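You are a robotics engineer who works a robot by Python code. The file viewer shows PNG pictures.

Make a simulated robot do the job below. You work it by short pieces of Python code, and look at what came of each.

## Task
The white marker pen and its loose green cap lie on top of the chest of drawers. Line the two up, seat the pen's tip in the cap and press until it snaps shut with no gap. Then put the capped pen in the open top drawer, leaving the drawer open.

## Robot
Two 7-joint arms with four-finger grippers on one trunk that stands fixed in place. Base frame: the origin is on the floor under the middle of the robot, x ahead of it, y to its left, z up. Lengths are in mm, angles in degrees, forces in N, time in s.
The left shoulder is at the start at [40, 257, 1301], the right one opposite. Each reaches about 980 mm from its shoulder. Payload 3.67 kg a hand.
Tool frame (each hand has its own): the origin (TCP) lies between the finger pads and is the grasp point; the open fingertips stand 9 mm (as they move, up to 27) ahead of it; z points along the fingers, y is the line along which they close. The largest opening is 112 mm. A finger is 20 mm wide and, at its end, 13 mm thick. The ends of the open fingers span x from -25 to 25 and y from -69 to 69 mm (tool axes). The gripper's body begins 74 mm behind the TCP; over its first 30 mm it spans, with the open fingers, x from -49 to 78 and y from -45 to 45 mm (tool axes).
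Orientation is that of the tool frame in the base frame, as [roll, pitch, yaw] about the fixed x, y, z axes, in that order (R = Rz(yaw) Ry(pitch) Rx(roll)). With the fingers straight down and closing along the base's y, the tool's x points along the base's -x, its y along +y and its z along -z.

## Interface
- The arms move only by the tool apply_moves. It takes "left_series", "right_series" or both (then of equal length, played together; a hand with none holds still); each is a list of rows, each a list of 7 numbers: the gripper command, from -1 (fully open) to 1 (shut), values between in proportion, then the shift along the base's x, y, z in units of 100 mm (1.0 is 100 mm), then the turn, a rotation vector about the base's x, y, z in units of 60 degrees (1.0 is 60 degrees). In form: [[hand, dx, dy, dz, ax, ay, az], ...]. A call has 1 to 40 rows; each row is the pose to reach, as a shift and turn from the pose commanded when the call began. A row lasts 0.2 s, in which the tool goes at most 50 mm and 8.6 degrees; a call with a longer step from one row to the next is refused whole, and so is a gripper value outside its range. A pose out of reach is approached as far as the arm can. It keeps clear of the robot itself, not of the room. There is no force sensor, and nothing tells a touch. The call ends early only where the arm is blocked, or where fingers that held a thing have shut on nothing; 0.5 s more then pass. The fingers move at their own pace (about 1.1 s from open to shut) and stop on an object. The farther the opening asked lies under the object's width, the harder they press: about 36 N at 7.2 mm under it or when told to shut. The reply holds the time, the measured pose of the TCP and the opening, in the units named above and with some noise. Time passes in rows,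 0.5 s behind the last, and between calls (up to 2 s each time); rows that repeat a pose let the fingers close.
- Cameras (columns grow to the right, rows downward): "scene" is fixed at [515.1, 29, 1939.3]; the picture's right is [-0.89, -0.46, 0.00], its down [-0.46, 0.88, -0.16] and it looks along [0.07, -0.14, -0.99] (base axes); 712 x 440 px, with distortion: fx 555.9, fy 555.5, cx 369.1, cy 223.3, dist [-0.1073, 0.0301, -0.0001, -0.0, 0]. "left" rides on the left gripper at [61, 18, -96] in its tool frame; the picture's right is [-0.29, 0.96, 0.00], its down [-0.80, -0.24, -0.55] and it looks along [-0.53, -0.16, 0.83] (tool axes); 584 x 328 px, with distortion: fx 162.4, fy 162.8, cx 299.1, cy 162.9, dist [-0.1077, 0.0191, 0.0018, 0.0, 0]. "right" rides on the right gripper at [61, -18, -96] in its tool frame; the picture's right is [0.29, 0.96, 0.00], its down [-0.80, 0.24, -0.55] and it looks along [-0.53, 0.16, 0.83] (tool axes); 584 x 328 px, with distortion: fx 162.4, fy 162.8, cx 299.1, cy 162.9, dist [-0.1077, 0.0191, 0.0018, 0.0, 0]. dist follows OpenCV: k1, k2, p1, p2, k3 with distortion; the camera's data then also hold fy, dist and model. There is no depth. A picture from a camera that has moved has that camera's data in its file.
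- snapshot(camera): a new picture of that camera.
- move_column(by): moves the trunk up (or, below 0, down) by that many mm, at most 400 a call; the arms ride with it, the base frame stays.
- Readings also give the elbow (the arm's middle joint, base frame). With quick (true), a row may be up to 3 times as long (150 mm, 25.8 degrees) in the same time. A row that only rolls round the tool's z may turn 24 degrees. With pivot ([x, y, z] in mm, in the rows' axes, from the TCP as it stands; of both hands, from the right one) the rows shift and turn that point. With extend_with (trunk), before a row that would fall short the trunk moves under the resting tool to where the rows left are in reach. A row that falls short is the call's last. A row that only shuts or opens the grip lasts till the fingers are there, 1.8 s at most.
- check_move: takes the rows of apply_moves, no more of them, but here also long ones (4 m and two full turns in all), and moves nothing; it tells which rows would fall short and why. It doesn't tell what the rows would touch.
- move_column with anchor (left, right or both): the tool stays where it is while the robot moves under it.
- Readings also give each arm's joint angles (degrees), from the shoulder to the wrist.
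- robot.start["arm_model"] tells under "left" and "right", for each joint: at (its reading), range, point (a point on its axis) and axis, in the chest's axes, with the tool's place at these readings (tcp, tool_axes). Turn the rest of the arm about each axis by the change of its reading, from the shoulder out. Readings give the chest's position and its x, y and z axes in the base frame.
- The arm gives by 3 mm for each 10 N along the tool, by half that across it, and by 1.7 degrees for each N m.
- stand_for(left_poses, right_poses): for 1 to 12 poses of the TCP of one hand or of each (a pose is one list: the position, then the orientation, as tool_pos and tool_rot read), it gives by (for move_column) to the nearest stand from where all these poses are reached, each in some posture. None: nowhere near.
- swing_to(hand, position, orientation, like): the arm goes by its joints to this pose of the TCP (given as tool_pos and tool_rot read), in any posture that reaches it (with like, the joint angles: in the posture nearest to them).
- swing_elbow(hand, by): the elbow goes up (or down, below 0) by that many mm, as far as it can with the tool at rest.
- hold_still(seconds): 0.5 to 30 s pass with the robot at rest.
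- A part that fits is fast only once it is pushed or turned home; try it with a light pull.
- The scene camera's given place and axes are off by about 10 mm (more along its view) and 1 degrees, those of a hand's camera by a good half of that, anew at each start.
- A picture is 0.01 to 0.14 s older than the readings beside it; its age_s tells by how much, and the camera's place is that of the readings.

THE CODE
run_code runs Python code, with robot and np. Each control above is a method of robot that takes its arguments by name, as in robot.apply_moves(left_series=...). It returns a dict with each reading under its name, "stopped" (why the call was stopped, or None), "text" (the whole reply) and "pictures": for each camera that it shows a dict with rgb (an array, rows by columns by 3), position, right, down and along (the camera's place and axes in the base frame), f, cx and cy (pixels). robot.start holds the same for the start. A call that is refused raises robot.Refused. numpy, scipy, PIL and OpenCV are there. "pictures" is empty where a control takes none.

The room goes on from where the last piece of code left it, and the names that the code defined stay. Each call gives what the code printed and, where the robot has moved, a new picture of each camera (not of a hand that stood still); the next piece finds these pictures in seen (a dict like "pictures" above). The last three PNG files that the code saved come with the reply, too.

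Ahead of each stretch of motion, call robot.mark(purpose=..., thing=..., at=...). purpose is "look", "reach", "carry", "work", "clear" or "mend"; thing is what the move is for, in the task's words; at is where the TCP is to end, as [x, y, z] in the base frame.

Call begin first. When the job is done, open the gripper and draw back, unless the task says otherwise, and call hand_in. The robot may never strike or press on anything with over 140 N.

Request:
begin()

```text
The code runs in /workdir/runs/start0.
clock: 0.0
left_tool_pos: [660.9, 240.2, 1181.3]
left_tool_rot: [179.9, -0.1, 180.0]
left_finger_gap: 112.0
left_joint angles: [75.5, 33.9, -52.2, 78.6, 70.4, -115.4, 36.1]
left_elbow: [339.9, 432.8, 1242.9]
right_tool_pos: [479.8, -337.6, 1208.2]
right_tool_rot: [179.9, 0.0, -180.0]
right_finger_gap: 111.8
right_joint angles: [82.3, 70.8, -62.4, 115.1, -83.6, 109.3, -135.2]
right_elbow: [179.8, -580.1, 1300.3]
trunk travel left (down, up): [-421.0, 92.0]
chest position: [5.8, -1.3, 1300.0]
chest axes: [[1.0, 0.0, -0.0048], [0.0, 1.0, 0.0007], [0.0048, -0.0007, 1.0]]
at 0 s; pictures: scene, right, left
```

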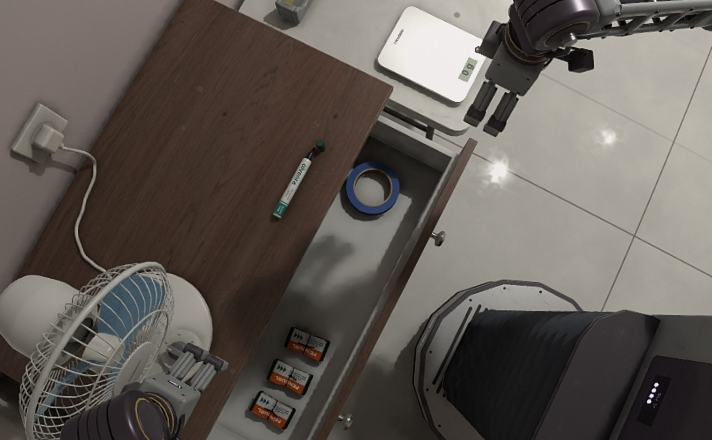

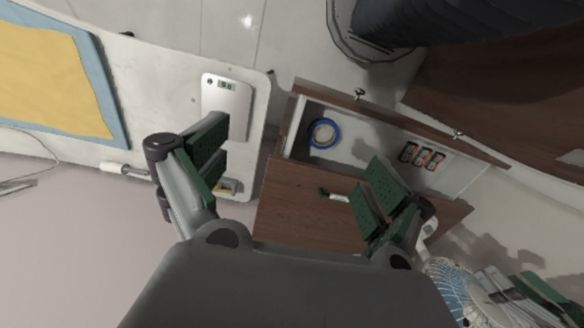

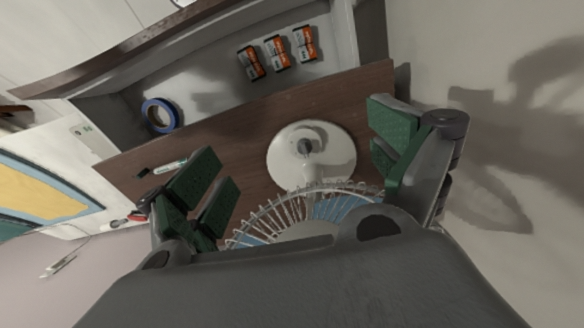

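```python
import cv2, pickle
from PIL import Image
S=robot.start
print(S.keys())
print(S['text'])
for k,p in S['pictures'].items():
    print(k,{a:(b if a!='rgb' else b.shape) for a,b in p.items()})
print(S['arm_model'])
def crop(p,box,s,name):
    im=Image.fromarray(p['rgb']).crop(box); im=im.resize((im.width*s,im.height*s),Image.BICUBIC); im.save(name)
P=S['pictures']
crop(P['scene'],(250,120,370,240),8,'a.png')
crop(P['right'],(280,150,400,230),8,'b.png')
crop(P['left'],(110,130,230,210),8,'c.png')
```

```text
dict_keys(['stopped', 'text', 'clock', 'left_tool_pos', 'left_tool_rot', 'left_finger_gap', 'left_joint angles', 'left_elbow', 'right_tool_pos', 'right_tool_rot', 'right_finger_gap', 'right_joint angles', 'right_elbow', 'trunk travel left (down, up)', 'chest position', 'chest axes', 'pictures', 'arm_model'])
clock: 0.0
left_tool_pos: [660.9, 240.2, 1181.3]
left_tool_rot: [179.9, -0.1, 180.0]
left_finger_gap: 112.0
left_joint angles: [75.5, 33.9, -52.2, 78.6, 70.4, -115.4, 36.1]
left_elbow: [339.9, 432.8, 1242.9]
right_tool_pos: [479.8, -337.6, 1208.2]
right_tool_rot: [179.9, 0.0, -180.0]
right_finger_gap: 111.8
right_joint angles: [82.3, 70.8, -62.4, 115.1, -83.6, 109.3, -135.2]
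right_elbow: [179.8, -580.1, 1300.3]
trunk travel left (down, up): [-421.0, 92.0]
chest position: [5.8, -1.3, 1300.0]
chest axes: [[1.0, 0.0, -0.0048], [0.0, 1.0, 0.0007], [0.0048, -0.0007, 1.0]]
scene {'position': array([ 515.1,   29. , 1939.3]), 'right': array([-0.8874, -0.461 ,  0.    ]), 'down': array([-0.455 ,  0.8758, -0.1608]), 'along': array([ 0.0741, -0.1427, -0.987 ]), 'f': 555.9, 'cx': 369.1, 'cy': 223.3, 'fy': 555.5, 'dist': array([-1.073e-01,  3.010e-02, -1.000e-04, -0.000e+00,  0.000e+00]), 'model': 'radial', 'age_s': 0.085, 'rgb': (440, 712, 3)}
right {'position': array([ 417.7, -357.2, 1303.6]), 'right': array([-2.874e-01,  9.578e-01,  1.000e-04]), 'down': array([0.7977, 0.2393, 0.5536]), 'along': array([ 0.5302,  0.1592, -0.8328]), 'f': 162.4, 'cx': 299.1, 'cy': 162.9, 'fy': 162.8, 'dist': array([-0.1077,  0.0191,  0.0018,  0.    ,  0.    ]), 'model': 'radial', 'age_s': 0.047, 'rgb': (328, 584, 3)}
left {'position': array([ 599.9,  257.6, 1276.9]), 'right': array([2.866e-01, 9.581e-01, 5.000e-04]), 'down': array([ 0.7985, -0.2391,  0.5525]), 'along': array([ 0.5294, -0.1579, -0.8335]), 'f': 162.4, 'cx': 299.1, 'cy': 162.9, 'fy': 162.8, 'dist': array([-0.1077,  0.0191,  0.0018,  0.    ,  0.    ]), 'model': 'radial', 'age_s': 0.031, 'rgb': (328, 584, 3)}
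{'left': {'at': [75.45, 33.93, -52.18, 78.62, 70.44, -115.45, 36.13], 'range': [[-66.0, 170.0], [-23.0, 147.0], [-147.0, 147.0], [2.0, 144.0], [-164.0, 164.0], [-115.0, 115.0], [-172.0, 172.0]], 'point': [[33.8, 181.9, 1.0], [33.8, 257.4, 0.9], [118.6, 316.2, -20.7], [335.1, 432.3, -55.4], [449.7, 386.2, -9.2], [646.9, 241.6, 109.2], [647.4, 241.6, 54.2]], 'axis': [[0.0, -1.0, 0.0007], [0.2465, 0.0006, 0.9691], [-0.8041, -0.558, 0.2049], [0.137, -0.5094, -0.8496], [-0.7258, 0.5321, -0.436], [-0.5894, -0.8078, -0.0047], [-0.0085, 0.0004, 1.0]], 'slides': [False, False, False, False, False, False, False], 'tcp': [648.8, 241.5, -112.3], 'tool_axes': [[-1.0, -0.0002, -0.0085], [-0.0002, 1.0, -0.0004], [0.0085, -0.0004, -1.0]]}, 'right': {'at': [82.34, 70.83, -62.4, 115.14, -83.56, 109.29, -135.2], 'range': [[-66.0, 170.0], [-23.0, 147.0], [-147.0, 147.0], [2.0, 144.0], [-164.0, 164.0], [-115.0, 115.0], [-172.0, 172.0]], 'point': [[33.8, -180.2, 1.2], [33.8, -255.7, 1.3], [68.1, -355.3, -3.1], [177.0, -578.3, -2.0], [284.1, -516.9, 44.6], [465.3, -336.2, 135.8], [465.8, -336.2, 80.8]], 'axis': [[0.0, -1.0, 0.0007], [-0.1286, -0.0007, -0.9917], [0.3257, -0.9446, -0.0416], [-0.3199, -0.1515, 0.9352], [0.6671, 0.6649, 0.3359], [-0.7044, 0.7097, -0.006], [0.0085, 0.0, -1.0]], 'slides': [False, False, False, False, False, False, False], 'tcp': [467.2, -336.2, -85.7], 'tool_axes': [[-1.0, 0.0003, -0.0085], [0.0003, 1.0, 0.0], [0.0085, 0.0, -1.0]]}}
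at 0 s; pictures: a.png, b.png, c.png
```

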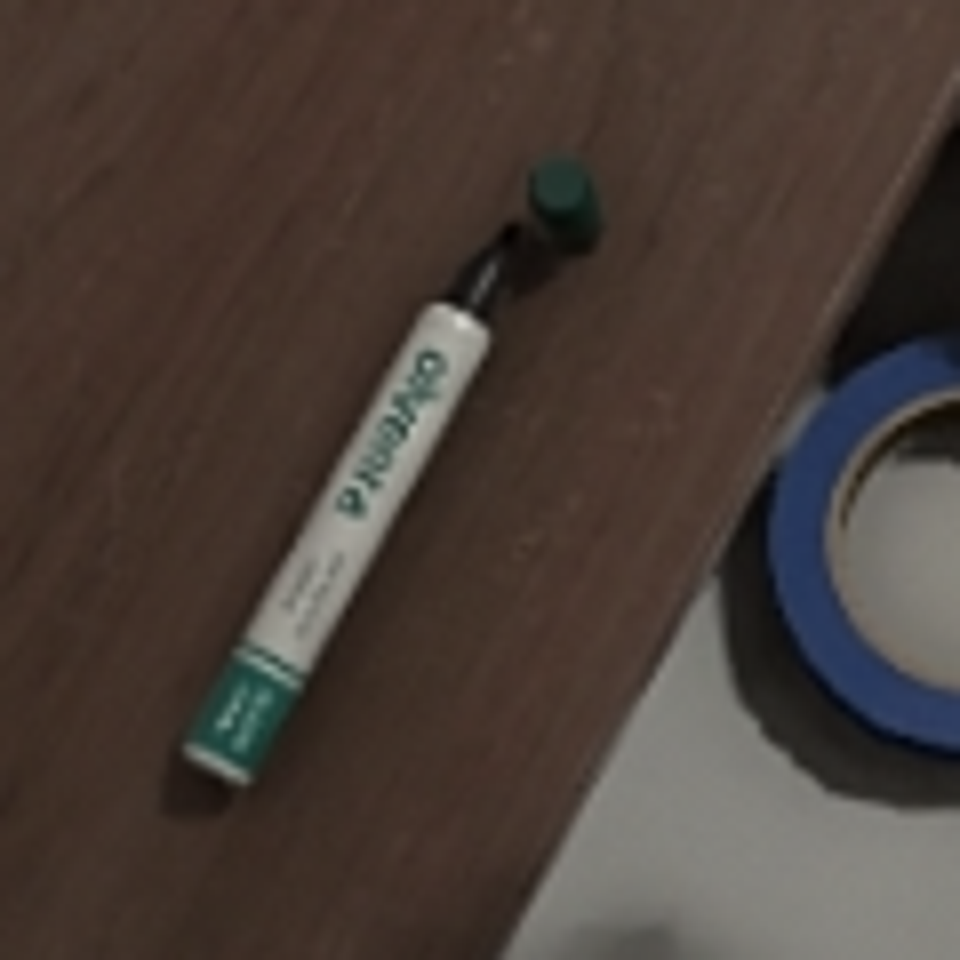

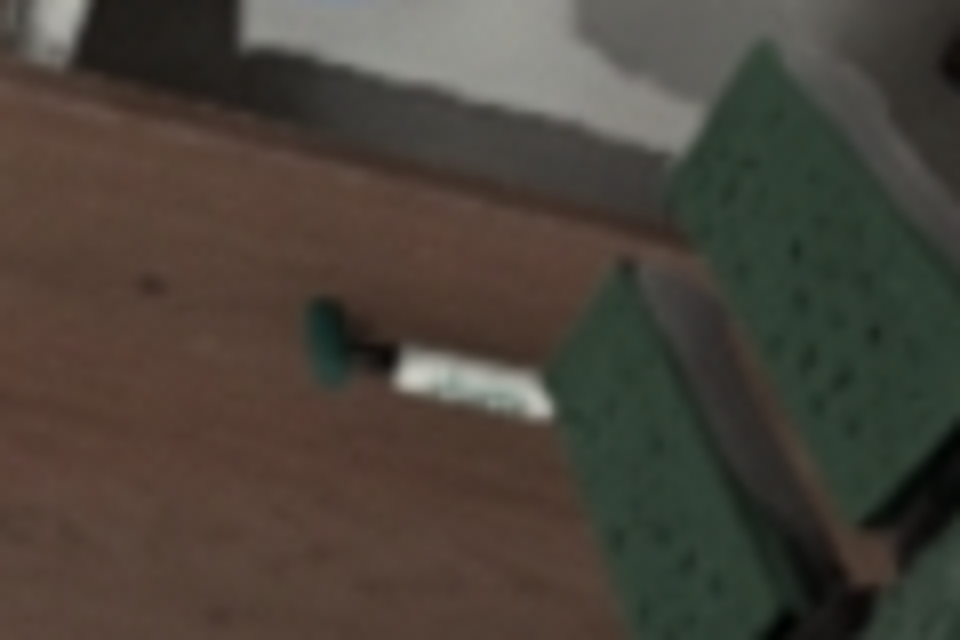

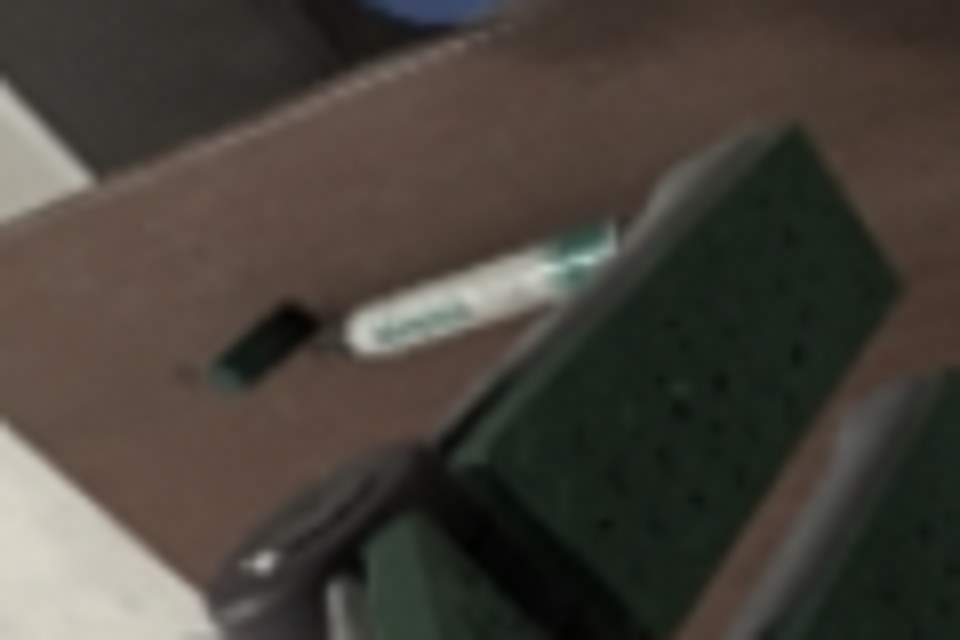

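```python
from scipy.spatial.transform import Rotation as Rot
def KD(p): return np.array([[p['f'],0,p['cx']],[0,p.get('fy',p['f']),p['cy']],[0,0,1.]]),np.array(p['dist'],float)
def Rc(p): return np.array([p['right'],p['down'],p['along']]).T
def ray(p,uv):
    K,D=KD(p)
    n=cv2.undistortPointsIter(np.array([[uv]],float),K,D,None,None,(3,100,1e-9))[0,0]
    d=Rc(p)@np.array([n[0],n[1],1]); return np.array(p['position'],float),d/np.linalg.norm(d)
def proj(p,X):
    K,D=KD(p); X=np.atleast_2d(np.array(X,float))
    c=(X-p['position'])@Rc(p)
    return cv2.projectPoints(c,np.zeros(3),np.zeros(3),K,D)[0][:,0]
def onz(p,uv,z):
    o,d=ray(p,uv); return o+d*(z-o[2])/d[2]
def tri(obs):
    A=np.zeros((3,3));b=np.zeros(3)
    rs=[ray(p,uv) for p,uv in obs]
    for o,d in rs:
        M=np.eye(3)-np.outer(d,d);A+=M;b+=M@o
    X=np.linalg.solve(A,b)
    return X,[round(float(np.linalg.norm(np.cross(X-o,d))),1) for o,d in rs]
np.set_printoptions(precision=1,suppress=True)
def u(box,s,x,y): return (box[0]+(x+.5)/s-.5,box[1]+(y+.5)/s-.5)
sb=(250,120);rb=(280,150);lb=(110,130)
sc,rc,lc=P['scene'],P['right'],P['left']
print('cap top',tri([(sc,u(sb,8,558,185)),(rc,u(rb,8,334,372)),(lc,u(lb,8,228,375))]))
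print('cap base',tri([(sc,u(sb,8,575,225)),(rc,u(rb,8,324,312)),(lc,u(lb,8,298,318))]))
print('shoulder',tri([(sc,u(sb,8,460,315)),(rc,u(rb,8,397,366)),(lc,u(lb,8,352,335))]))
print('end',tri([(sc,u(sb,8,215,768)),(lc,u(lb,8,615,243))]))
print('corner',tri([(sc,(393,87)),(rc,(270,155)),(lc,(92,166))]))
crop(sc,(0,0,712,440),2,'a.png');crop(rc,(200,40,520,280),4,'b.png');crop(lc,(0,0,420,260),3,'c.png')
```

```text
cap top (array([ 717.8, -202.3,  981.9]), [16.2, 5.7, 12.1])
cap base (array([ 717.4, -202.8,  950.9]), [15.6, 5.2, 11.6])
shoulder (array([ 726.5, -170.9,  962.1]), [17.6, 6.0, 13.3])
end (array([723.9, -49. , 975. ]), [15.0, 15.0])
corner (array([ 653.6, -368.3,  948.1]), [16.3, 9.7, 8.9])
at 0 s; pictures: a.png, b.png, c.png
```

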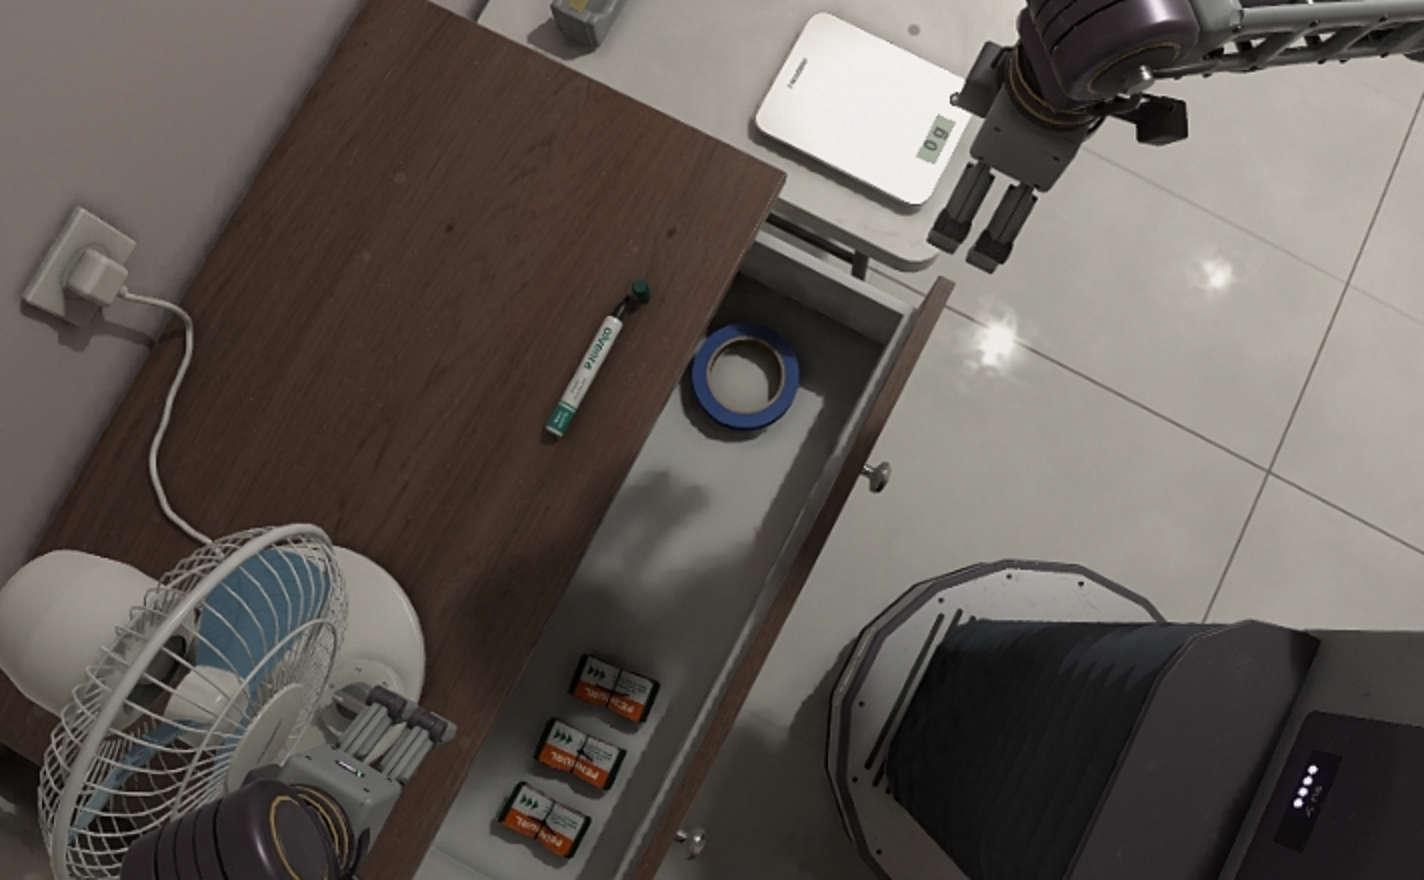

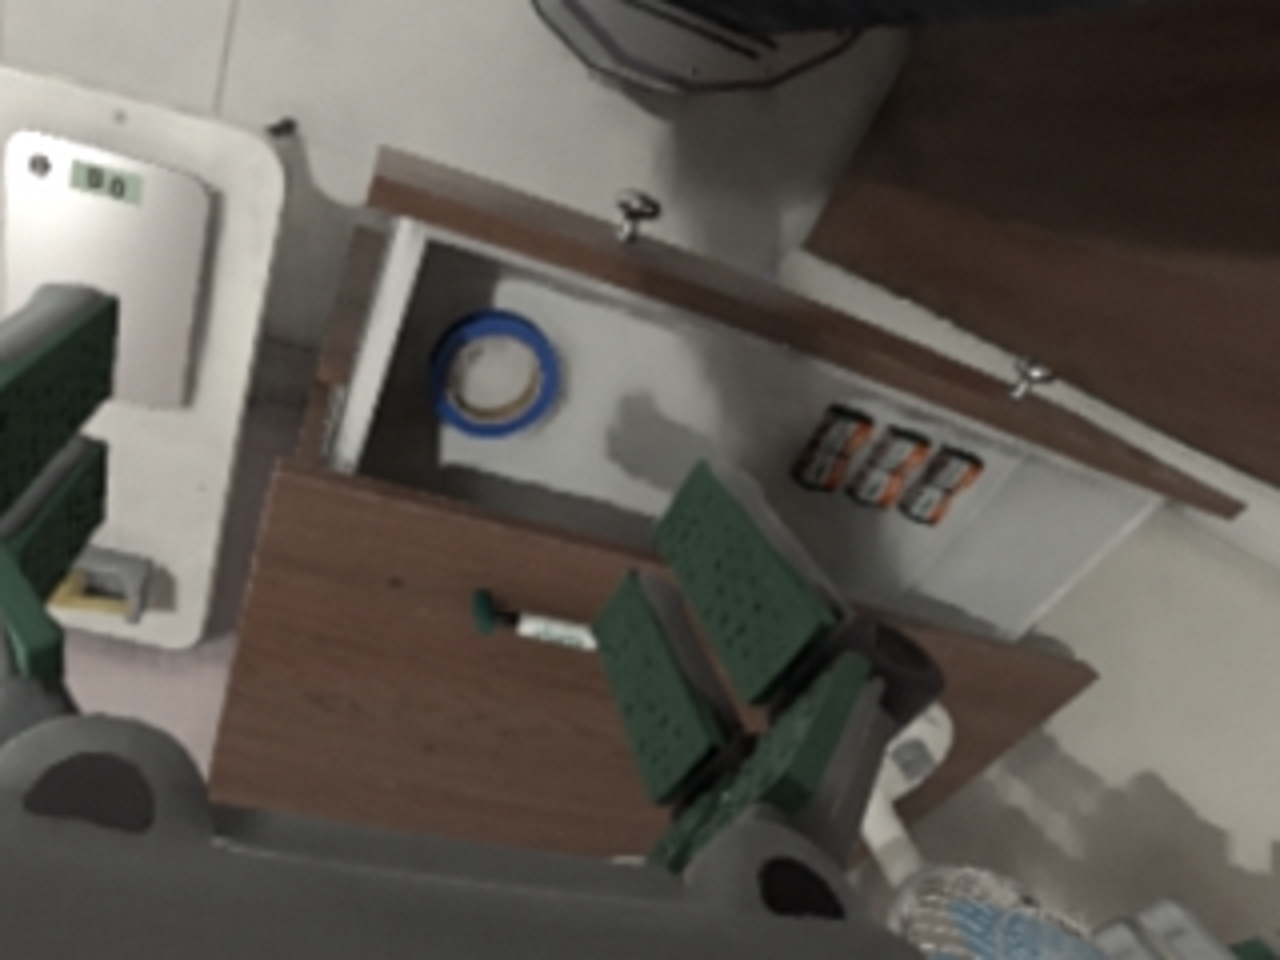

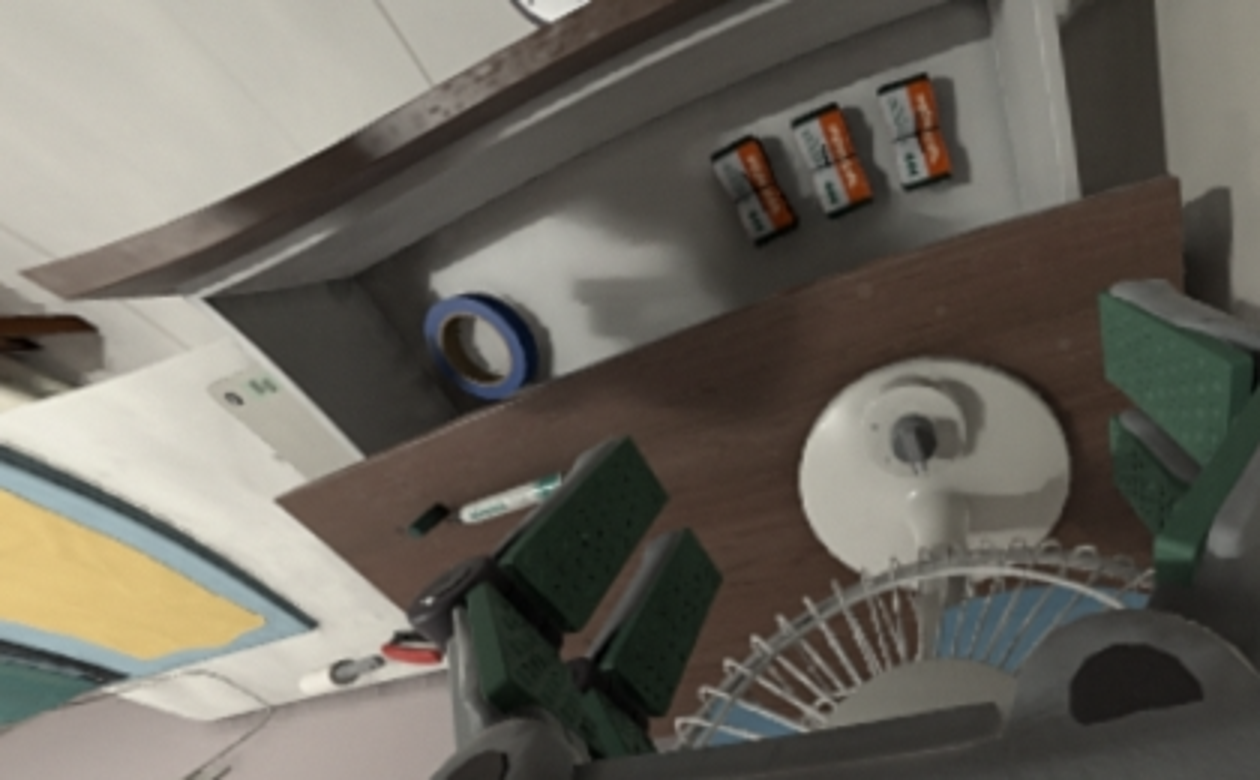

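```python
def snap(cam,n=4):
    rs=[robot.snapshot(camera=cam) for i in range(n)]
    ps=[r['pictures'][cam] for r in rs]
    p=dict(ps[-1])
    p['rgb']=np.clip(np.mean([q['rgb'].astype(float) for q in ps],0)+.5,0,255).astype(np.uint8)
    for k in ('position','right','down','along'): p[k]=np.mean([q[k] for q in ps],0)
    p['cam']=cam; p['all']=ps; p['r']=rs[-1]
    return p
s0,r0,l0=snap('scene'),snap('right'),snap('left')
print(r0['r']['text'])
for q in r0['all']: print(q['position'],np.array(q['along'])*1000)
from PIL import ImageDraw
def zoom(p,box,s,name=None,gamma=1.0,pts=None,grid=10):
    a=(255*(p['rgb']/255.)**gamma).astype(np.uint8)
    im=Image.fromarray(a).crop(box); im=im.resize((im.width*s,im.height*s),Image.BICUBIC)
    d=ImageDraw.Draw(im)
    if grid:
        for x in range(-(-box[0]//grid)*grid,box[2],grid):
            X=(x-box[0]+.5)*s; d.line([(X,0),(X,8)],fill=(255,255,0)); d.text((X+2,8),str(x),fill=(255,255,0))
        for y in range(-(-box[1]//grid)*grid,box[3],grid):
            Y=(y-box[1]+.5)*s; d.line([(0,Y),(8,Y)],fill=(255,255,0)); d.text((10,Y-5),str(y),fill=(255,255,0))
    if pts is not None:
        for x,y in pts:
            X=(x-box[0]+.5)*s;Y=(y-box[1]+.5)*s; d.ellipse([X-1.5,Y-1.5,X+1.5,Y+1.5],fill=(255,0,0))
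    if name: im.save(name)
    return im
def T(r,h): return np.array(r[h+'_tool_pos'],float),Rot.from_euler('xyz',r[h+'_tool_rot'],degrees=True).as_matrix()
tips=np.array([[x,y,9] for x in(-25,-5,5,25) for y in (-56,56)])
pr,Rr=T(S,'right');pl,Rl=T(S,'left')
zoom(r0,(130,90,450,280),4,'a.png',.7,proj(r0,pr+tips@Rr.T),20)
zoom(l0,(130,80,470,280),4,'b.png',.7,proj(l0,pl+tips@Rl.T),20)
im=Image.new('RGB',(1440,720))
im.paste(zoom(s0,(450,60,540,150),8,None,.7,proj(s0,pr+tips@Rr.T)),(0,0))
im.paste(zoom(s0,(150,320,240,410),8,None,.7,proj(s0,pl+tips@Rl.T)),(720,0));im.save('c.png')
```

```text
taken
[ 417.7 -357.2 1303.6] [ 530.2  159.2 -832.8]
[ 417.7 -357.2 1303.6] [ 530.2  159.2 -832.8]
[ 417.7 -357.2 1303.6] [ 530.2  159.2 -832.8]
[ 417.7 -357.2 1303.6] [ 530.2  159.2 -832.8]
at 0 s; pictures: a.png, b.png, c.png
```

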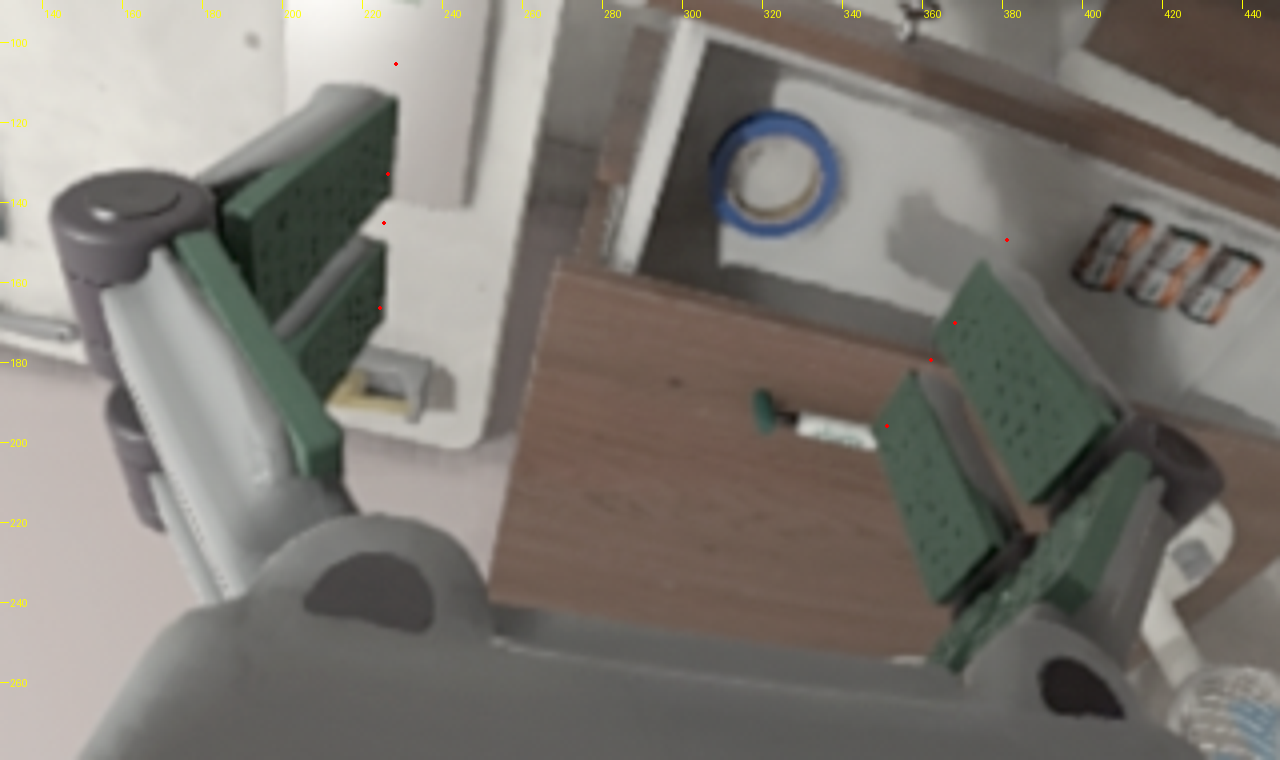

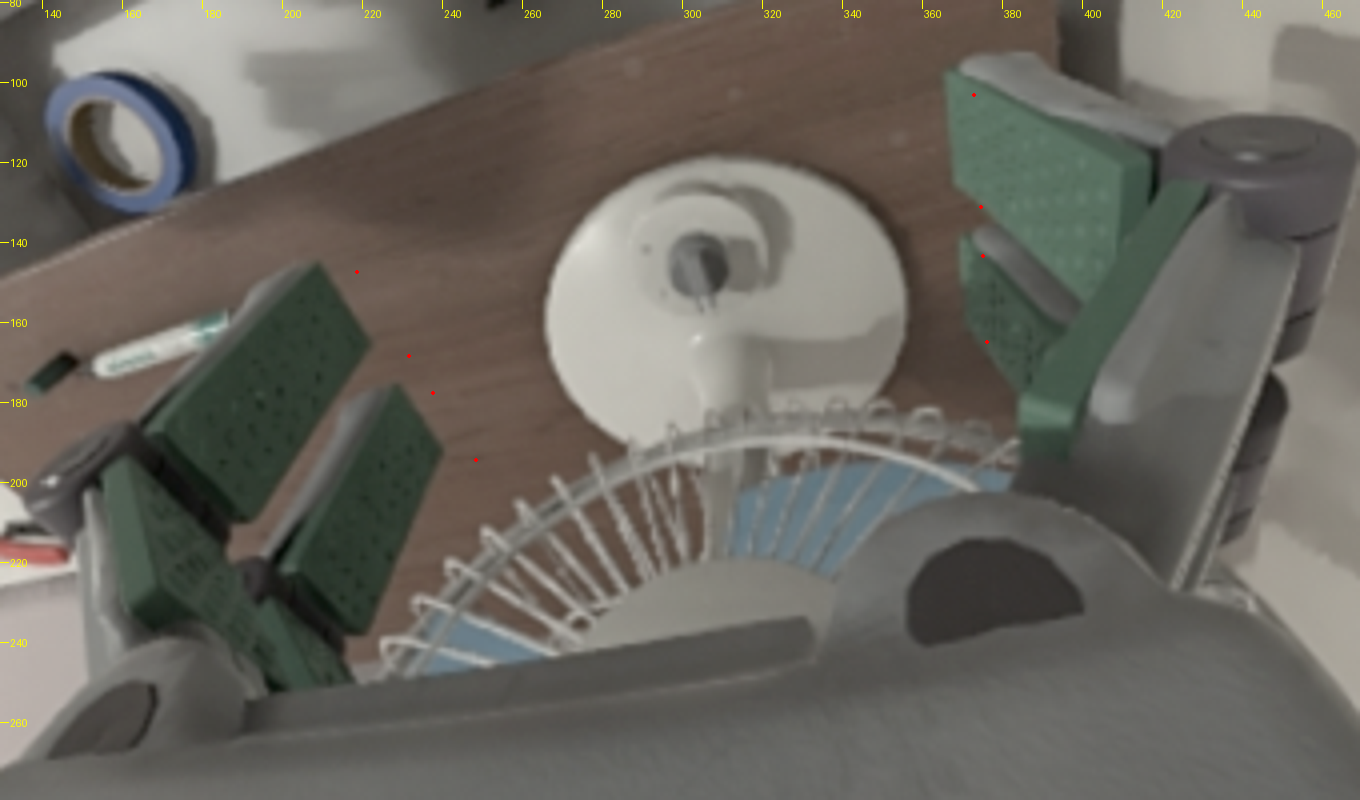

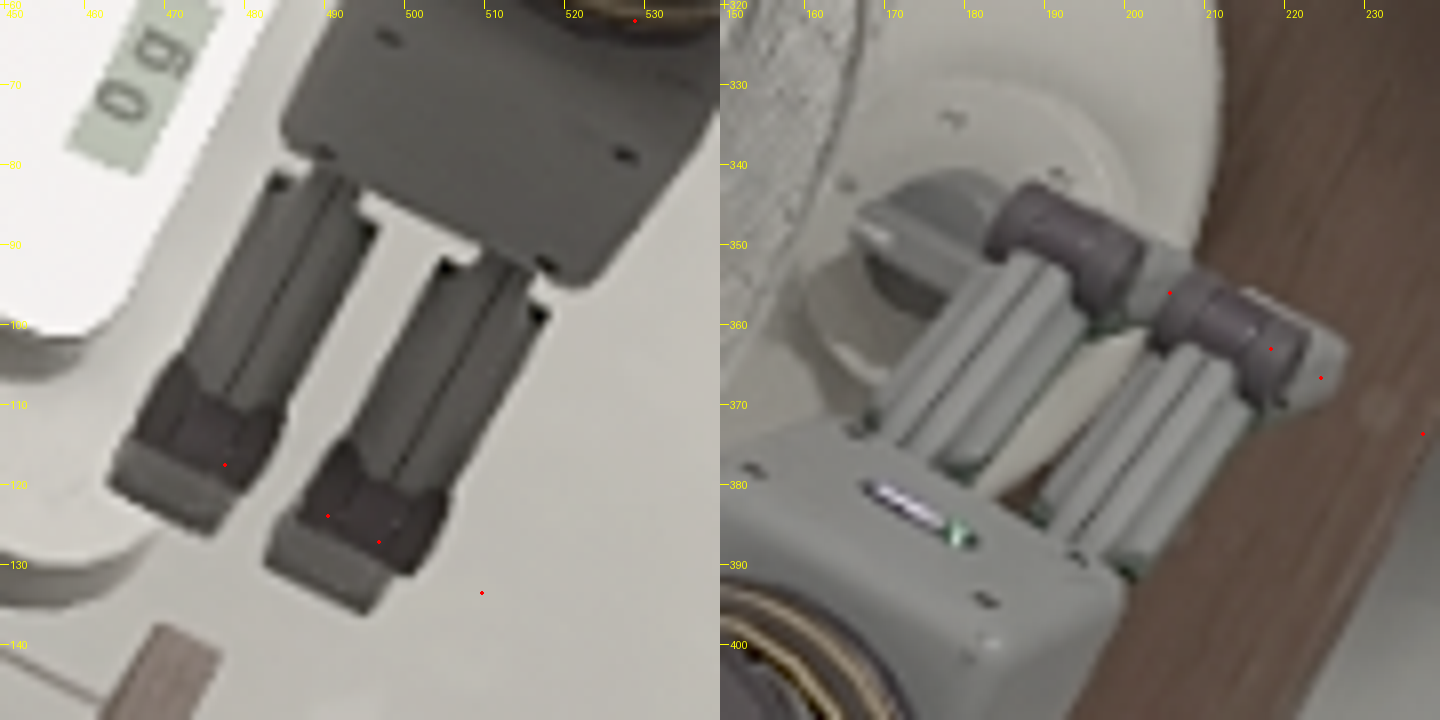

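```python
def sheet(items,name,W=1500):
    x=y=h=0;pos=[]
    for im in items:
        if x+im.width>W: x=0;y+=h;h=0
        pos.append((x,y));x+=im.width;h=max(h,im.height)
    o=Image.new('RGB',(max(p[0]+i.width for p,i in zip(pos,items)),y+h))
    for p,i in zip(pos,items): o.paste(i,p)
    o.save(name);return pos
print(sheet([zoom(r0,(175,100,245,200),9,None,.6),zoom(r0,(340,145,420,245),9,None,.6)],'a.png'))
print(sheet([zoom(l0,(160,140,250,245),9,None,.6),zoom(l0,(355,85,425,190),9,None,.6)],'b.png'))
print(sheet([zoom(s0,(240,315,340,440),6,None,.7),zoom(l0,(230,15,330,90),8,None,.7),zoom(r0,(390,130,455,180),10,None,.7)],'c.png'))
```

```text
[(0, 0), (630, 0)]
[(0, 0), (810, 0)]
[(0, 0), (600, 0), (0, 750)]
at 0 s; pictures: a.png, b.png, c.png
```

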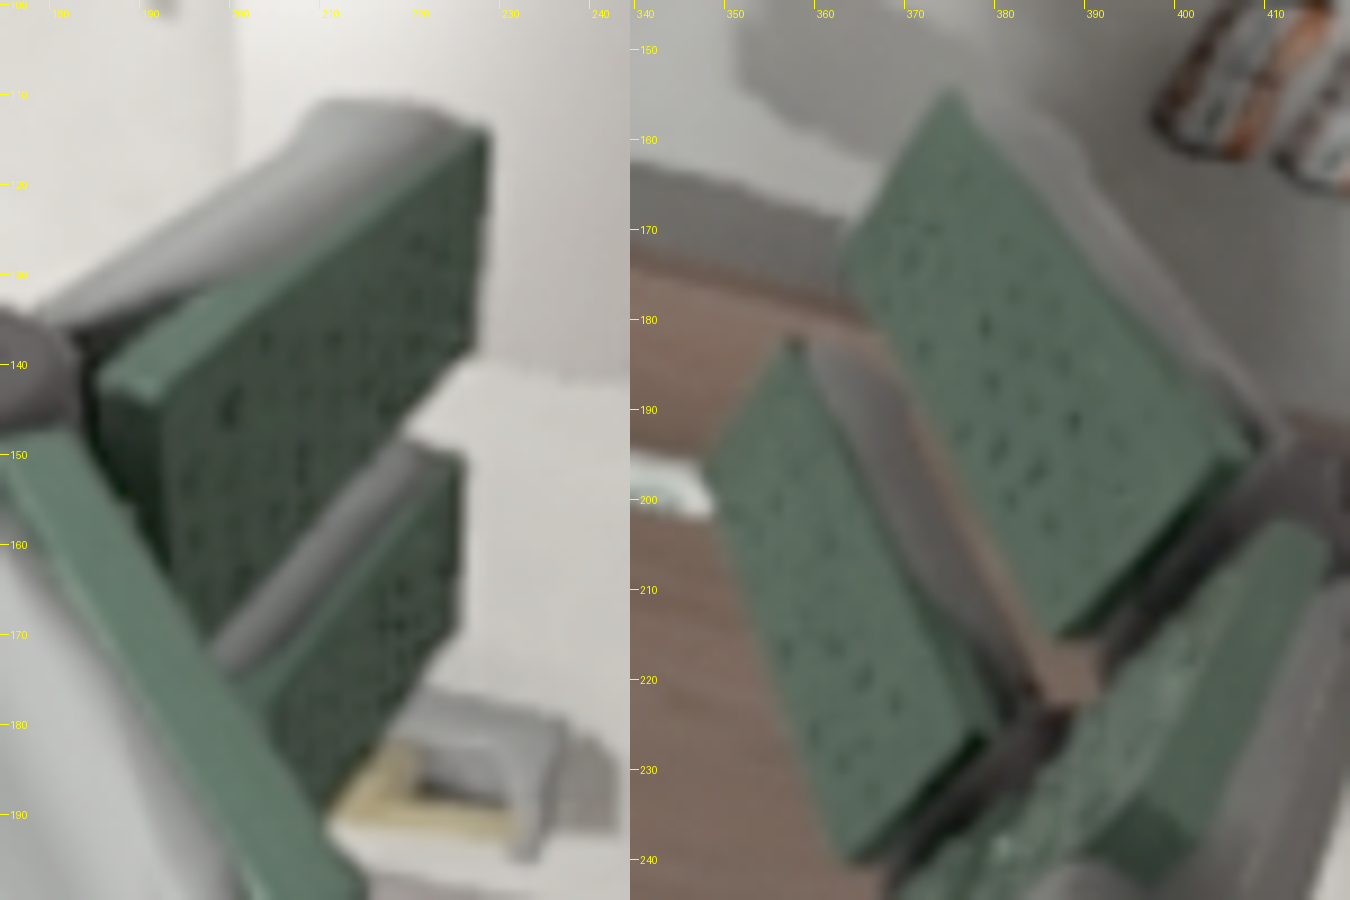

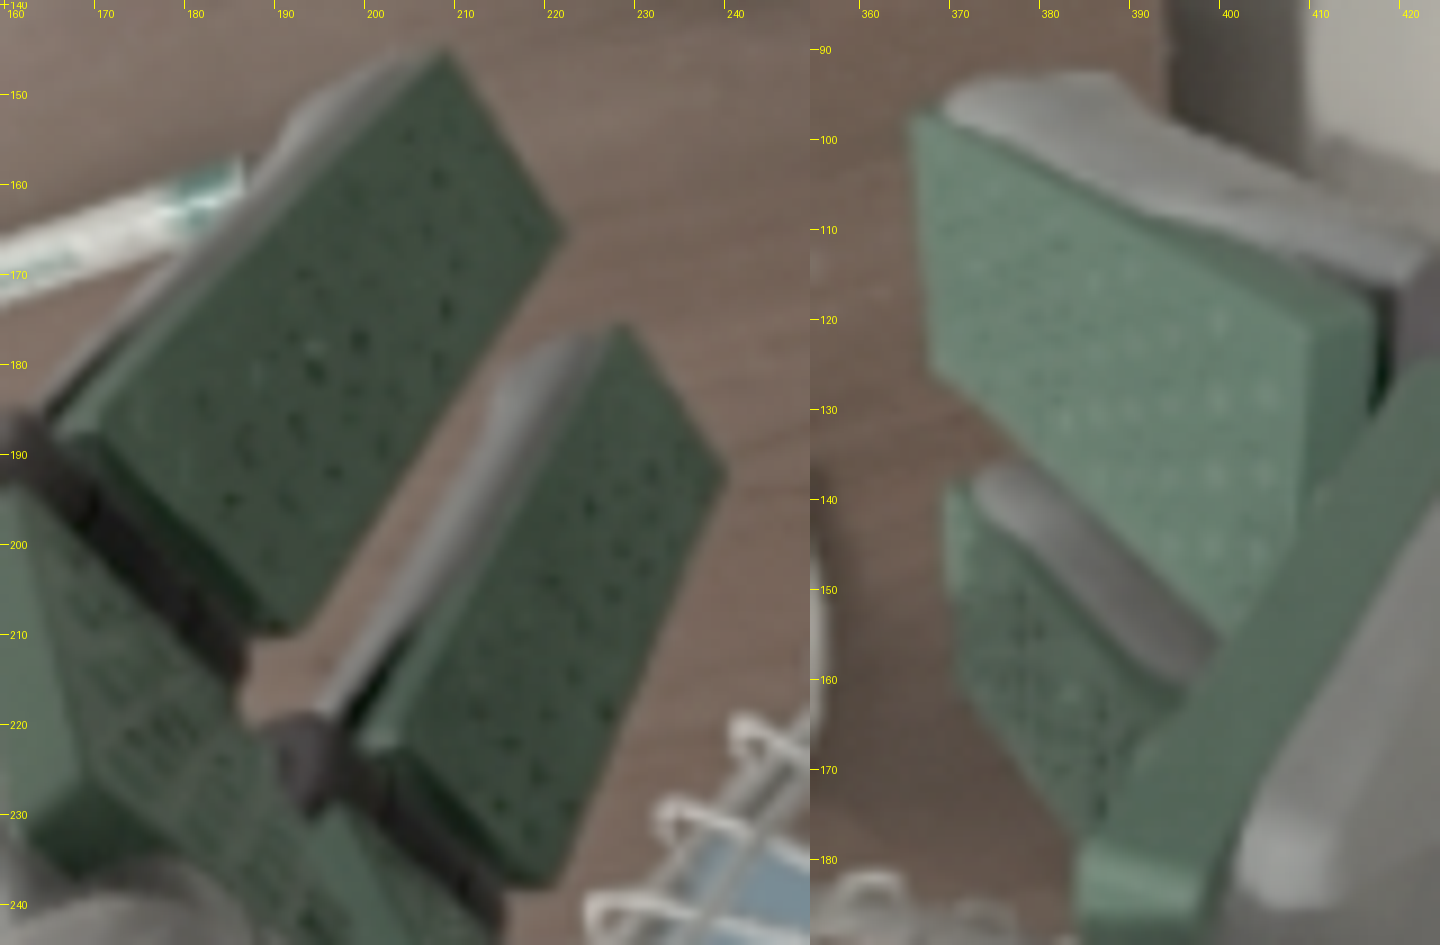

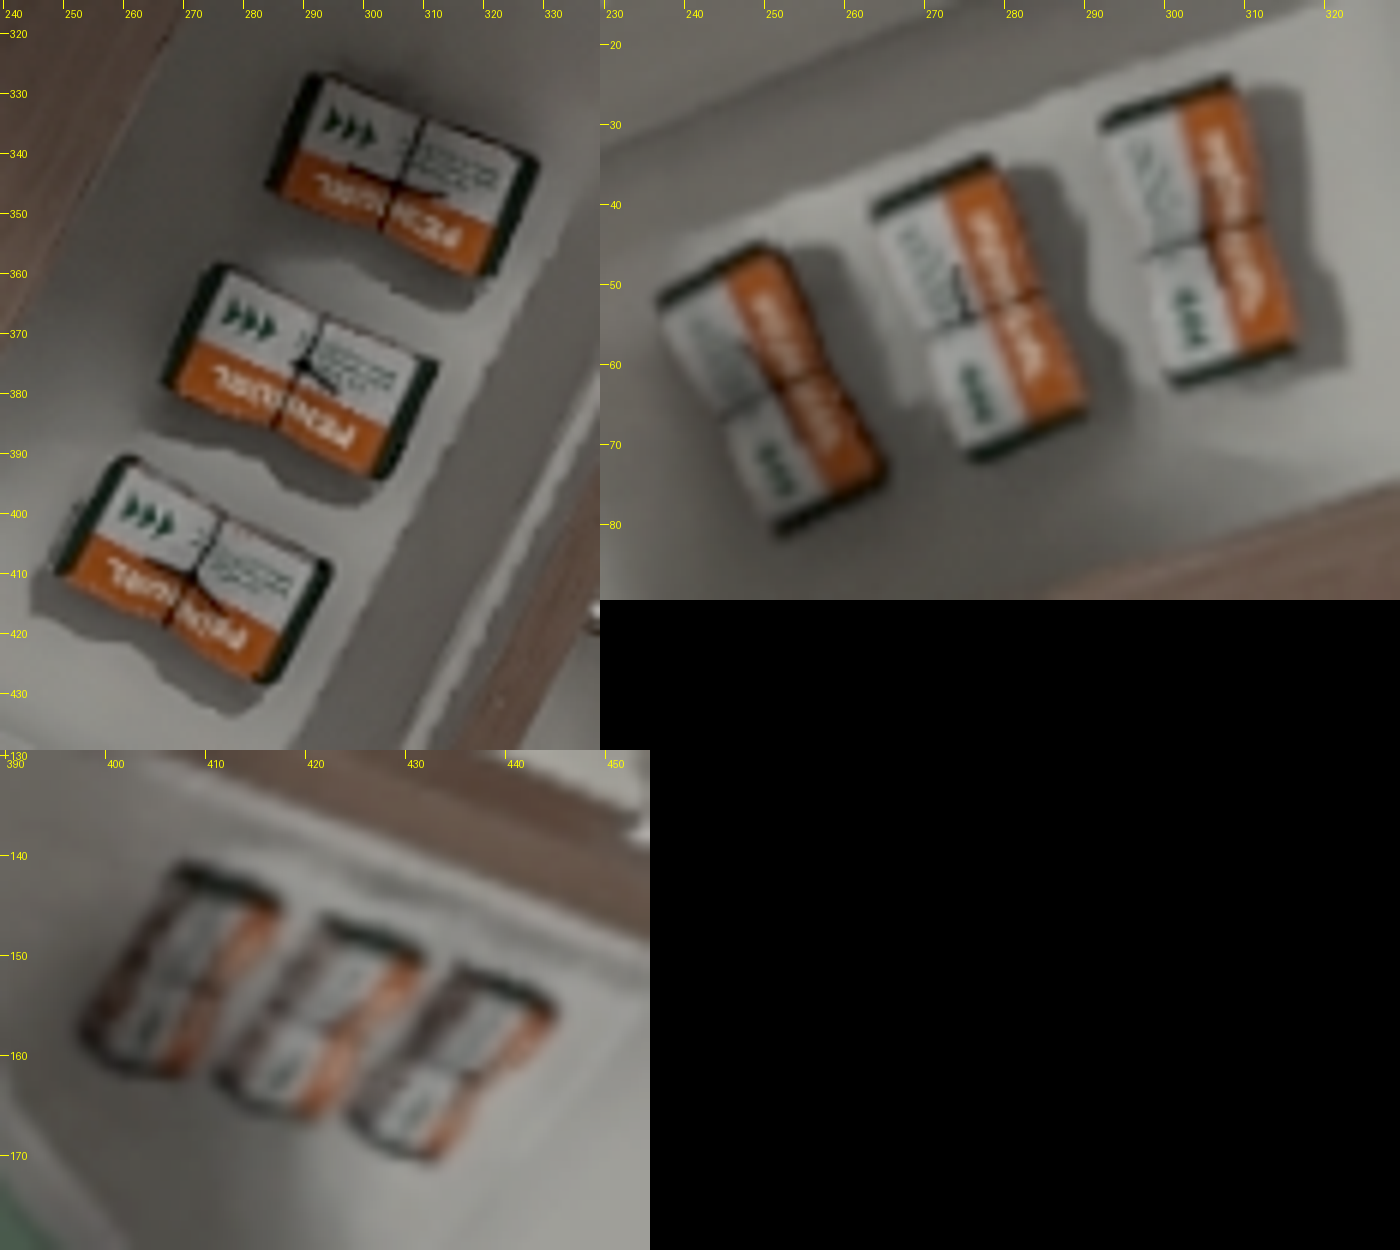

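```python
from scipy.optimize import least_squares
def orth(M):
    U,_,V=np.linalg.svd(M);return U@V
def corr(p,d):
    R=orth(Rc(p)); q=dict(p); q['position']=np.array(p['position'])+R@d[:3]
    R2=R@Rot.from_rotvec(np.radians(d[3:])).as_matrix()
    q['right'],q['down'],q['along']=R2.T; return q
# nominal camera in tool frame
NOM={}
for h,p in(('right',r0),('left',l0)):
    t,R=T(S,h); NOM[h]=(R.T@(p['position']-t),R.T@orth(Rc(p))); print(h,NOM[h][0],np.round(NOM[h][1].T*1000))
def toolof(p):
    c,M=NOM[p['cam']]; R=orth(Rc(p))@M.T; return np.array(p['position'])-R@c,R
def Z(box,s,off=(0,0)): return lambda x,y:u(box,s,x-off[0],y-off[1])
a=Z((175,100),9);b=Z((340,145),9,(630,0));c=Z((160,140),9);d=Z((355,85),9,(810,0))
# (picture, xindex(+2,+1,-1,-2), ysign, tip/base, uv)
PAD=[(r0,2,-1,0,a(492,133)),(r0,1,-1,0,a(476,350)),(r0,-1,-1,0,a(467,458)),(r0,-2,-1,0,a(461,627)),(r0,2,-1,1,a(160,402)),
(r0,2,1,0,b(948,86)),(r0,1,1,0,b(838,258)),(r0,-1,1,0,b(790,337)),(r0,-2,1,0,b(700,468)),(r0,2,1,1,b(1222,457)),(r0,1,1,1,b(1048,640)),(r0,-1,1,1,b(975,730)),(r0,-2,1,1,b(843,862)),
(l0,2,-1,0,c(449,48)),(l0,1,-1,0,c(568,233)),(l0,-1,-1,0,c(627,322)),(l0,-2,-1,0,c(730,470)),(l0,2,-1,1,c(98,435)),(l0,1,-1,1,c(297,636)),(l0,-1,-1,1,c(398,747)),(l0,-2,-1,1,c(553,888)),
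(l0,2,1,0,d(908,117)),(l0,1,1,0,d(929,370)),(l0,-1,1,0,d(943,488)),(l0,-2,1,0,d(954,682)),(l0,2,1,1,d(1310,330))]
a=Z((240,315),6);b=Z((230,15),8,(600,0));c=Z((390,130),10,(0,750))
s2=Z((0,0),2);r4=Z((200,40),4);l3=Z((0,0),3)
OBS={
'b1':[(s0,a(398,186)),(l0,b(779,387)),(r0,c(195,989))],
'b2':[(s0,a(293,386)),(l0,b(989,314)),(r0,c(328,1031))],
'b3':[(s0,a(190,581)),(l0,b(1208,238)),(r0,c(457,1074))],
'captop':[(s0,u(sb,8,558,185)),(r0,u(rb,8,334,372)),(l0,u(lb,8,228,378))],
'corner':[(s0,s2(787,174)),(r0,r4(276,459)),(l0,l3(274,499))],
'cornerL':[(r0,r4(1100,677)),(l0,l3(1178,175))],
'spot':[(s0,s2(670,232)),(r0,u(rb,8,151,284)),(l0,u(lb,8,188,374))],
'tape':[(s0,s2(745,376)),(r0,r4(496,373)),(l0,l3(475,351))],
'dfront':[(s0,s2(955,281)),(r0,r4(380,143)),(l0,l3(18,272))],
'fanknob':[(s0,(177,351)),(l0,(304.3,146))],
}
PLANE=['corner','cornerL','spot']
EXTRA=[]
CAL={k:np.zeros(6) for k in('scene','left','right')}
G0=np.array([24.5,5.5,9,-28,56,56])
def ba(verbose=True):
    global CAL,PT,G,ZT
    names=list(OBS)
    X0=[tri([(corr(p,CAL[p['cam']]),uv) for p,uv in OBS[n]])[0] for n in names]
    x0=np.r_[CAL['scene'],CAL['left'],CAL['right'],G0,950,np.ravel(X0)]
    def f(x,show=False):
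        C={'scene':x[:6],'left':x[6:12],'right':x[12:18]};g=x[18:24];zt=x[24];X=dict(zip(names,x[25:].reshape(-1,3)))
        cache={}
        def cp(p):
            if id(p) not in cache: cache[id(p)]=corr(p,C[p['cam']])
            return cache[id(p)]
        r=[C['scene']/[8,8,14,.8,.8,.8],C['left']/[4,4,6,.5,.5,.5],C['right']/[4,4,6,.5,.5,.5],(g-G0)/[.7,.7,.7,10,.3,1.]]
        for p,i,ys,tb,uv in PAD:
            t,R=toolof(p); q=np.array([np.sign(i)*(g[0] if abs(i)==2 else g[1]),ys*g[4+tb],g[2+tb]])
            e=proj(cp(p),t+R@q)[0]-uv; r.append(e/.5)
            if show: print(p['cam'],i,ys,tb,e,end='; ')
        for n in names:
            es=[proj(cp(p),X[n])[0]-uv for p,uv in OBS[n]]
            r+= [e/(2 if n=='fanknob' else .5) for e in es]
            if show: print('\n',n,X[n],np.ravel(es),end='')
        r.append([(X[n][2]-zt)/.5 for n in PLANE])
        for e in EXTRA:
            v=e(cp,X,g,zt); r.append(v)
            if show: print('\n extra',np.array(v),end='')
        return np.concatenate(r)
    s=least_squares(f,x0,loss='soft_l1',f_scale=2)
    x=s.x;CAL={'scene':x[:6],'left':x[6:12],'right':x[12:18]};G=x[18:24];ZT=x[24];PT=dict(zip(names,x[25:].reshape(-1,3)))
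    sd=np.sqrt(np.diag(np.linalg.inv(s.jac.T@s.jac)))
    if verbose: f(x,True)
    print('\n',{k:np.round(v,2).tolist() for k,v in CAL.items()},G,ZT,'sd',sd[:25])
ba()
def C(p): return corr(p,CAL[p['cam']])
im=Image.new('RGB',(1440,720))
tips2=np.array([[x,y,9] for x in(-25,-5,5,25) for y in (-56,56,-69,69)])
im.paste(zoom(s0,(450,60,540,150),8,None,.7,proj(C(s0),pr+tips2@Rr.T)),(0,0))
im.paste(zoom(s0,(150,320,240,410),8,None,.7,proj(C(s0),pl+tips2@Rl.T)),(720,0));im.save('c.png')
```

```text
right [ 62.1 -19.4 -95.4] [[ 287.  958.    2.]
 [-798.  240. -553.]
 [-530.  158.  833.]]
left [ 61.2  17.6 -95.5] [[-287.  958.    1.]
 [-798. -238. -554.]
 [-531. -159.  832.]]
right 2 -1 0 [ 0.3 -0.2]; right 1 -1 0 [ 0.2 -0.1]; right -1 -1 0 [ 0.4 -0.2]; right -2 -1 0 [ 0.1 -0.1]; right 2 -1 1 [-0.4 -0.3]; right 2 1 0 [-0.4  0.7]; right 1 1 0 [ 0.2 -0.3]; right -1 1 0 [-0.3  0. ]; right -2 1 0 [0.1 0.1]; right 2 1 1 [-0.1  0.2]; right 1 1 1 [0.6 0.3]; right -1 1 1 [-0.3 -0.1]; right -2 1 1 [0.  0.1]; left 2 -1 0 [0.1 1.1]; left 1 -1 0 [0.4 0.6]; left -1 -1 0 [0.7 0.7]; left -2 -1 0 [0.4 0.3]; left 2 -1 1 [-0.5 -0.5]; left 1 -1 1 [0.  0.6]; left -1 -1 1 [-0.2 -0.8]; left -2 -1 1 [-0.1  0.2]; left 2 1 0 [-0.  -0.4]; left 1 1 0 [ 0.5 -0.7]; left -1 1 0 [ 0.2 -0.3]; left -2 1 0 [ 0.8 -0.3]; left 2 1 1 [-1.9  0.2]; 
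 b1 [576.  141.2 791.3] [-0.1  0.2 -0.2  0.6  0.3 -0.7]
 b2 [577.5 215.7 788.2] [ 0.  -0.3  0.2  0.   0.4 -0.2]
 b3 [578.4 288.9 788. ] [0.1 0.  0.1 0.1 0.  0.1]
 captop [ 706.4 -201.4  985.3] [-0.1 -0.2  0.3 -0.4 -0.   0.2]
 corner [ 639.9 -368.9  952.2] [-0.2  0.1 -0.1  0.7 -0.7 -0.3]
 cornerL [648.3 422.6 952.5] [-0.3 -0.1  0.1 -0.1]
 spot [ 711.5 -268.   952.7] [-0.2  0.1 -0.2 -1.   0.2  0.2]
 tape [ 600.9 -210.9  797.1] [ 0.  -0.3  0.1  0.4  0.1 -0.6]
 dfront [ 452.1 -355.9  924.6] [ 0.4  0.4 -0.9  3.2  0.1 -0.7]
 fanknob [753.2 228.  990.7] [ 0.5 -0.1  0.5  0.4]
 {'scene': [1.76, 6.55, 3.9, -0.14, 1.23, 0.83], 'left': [7.13, 1.75, 3.74, -0.37, -0.6, 0.76], 'right': [1.11, -4.14, -6.21, -0.56, 0.29, 0.02]} [ 24.1   5.3   9.  -35.2  55.9  57.5] 952.4550830054741 sd [6.3 6.6 2.9 0.3 0.3 0.2 0.6 0.6 0.9 0.2 0.3 0.1 0.3 0.6 0.9 0.2 0.1 0.1
 0.2 0.1 0.7 0.8 0.3 0.4 2.8]
at 0 s; pictures: c.png
```

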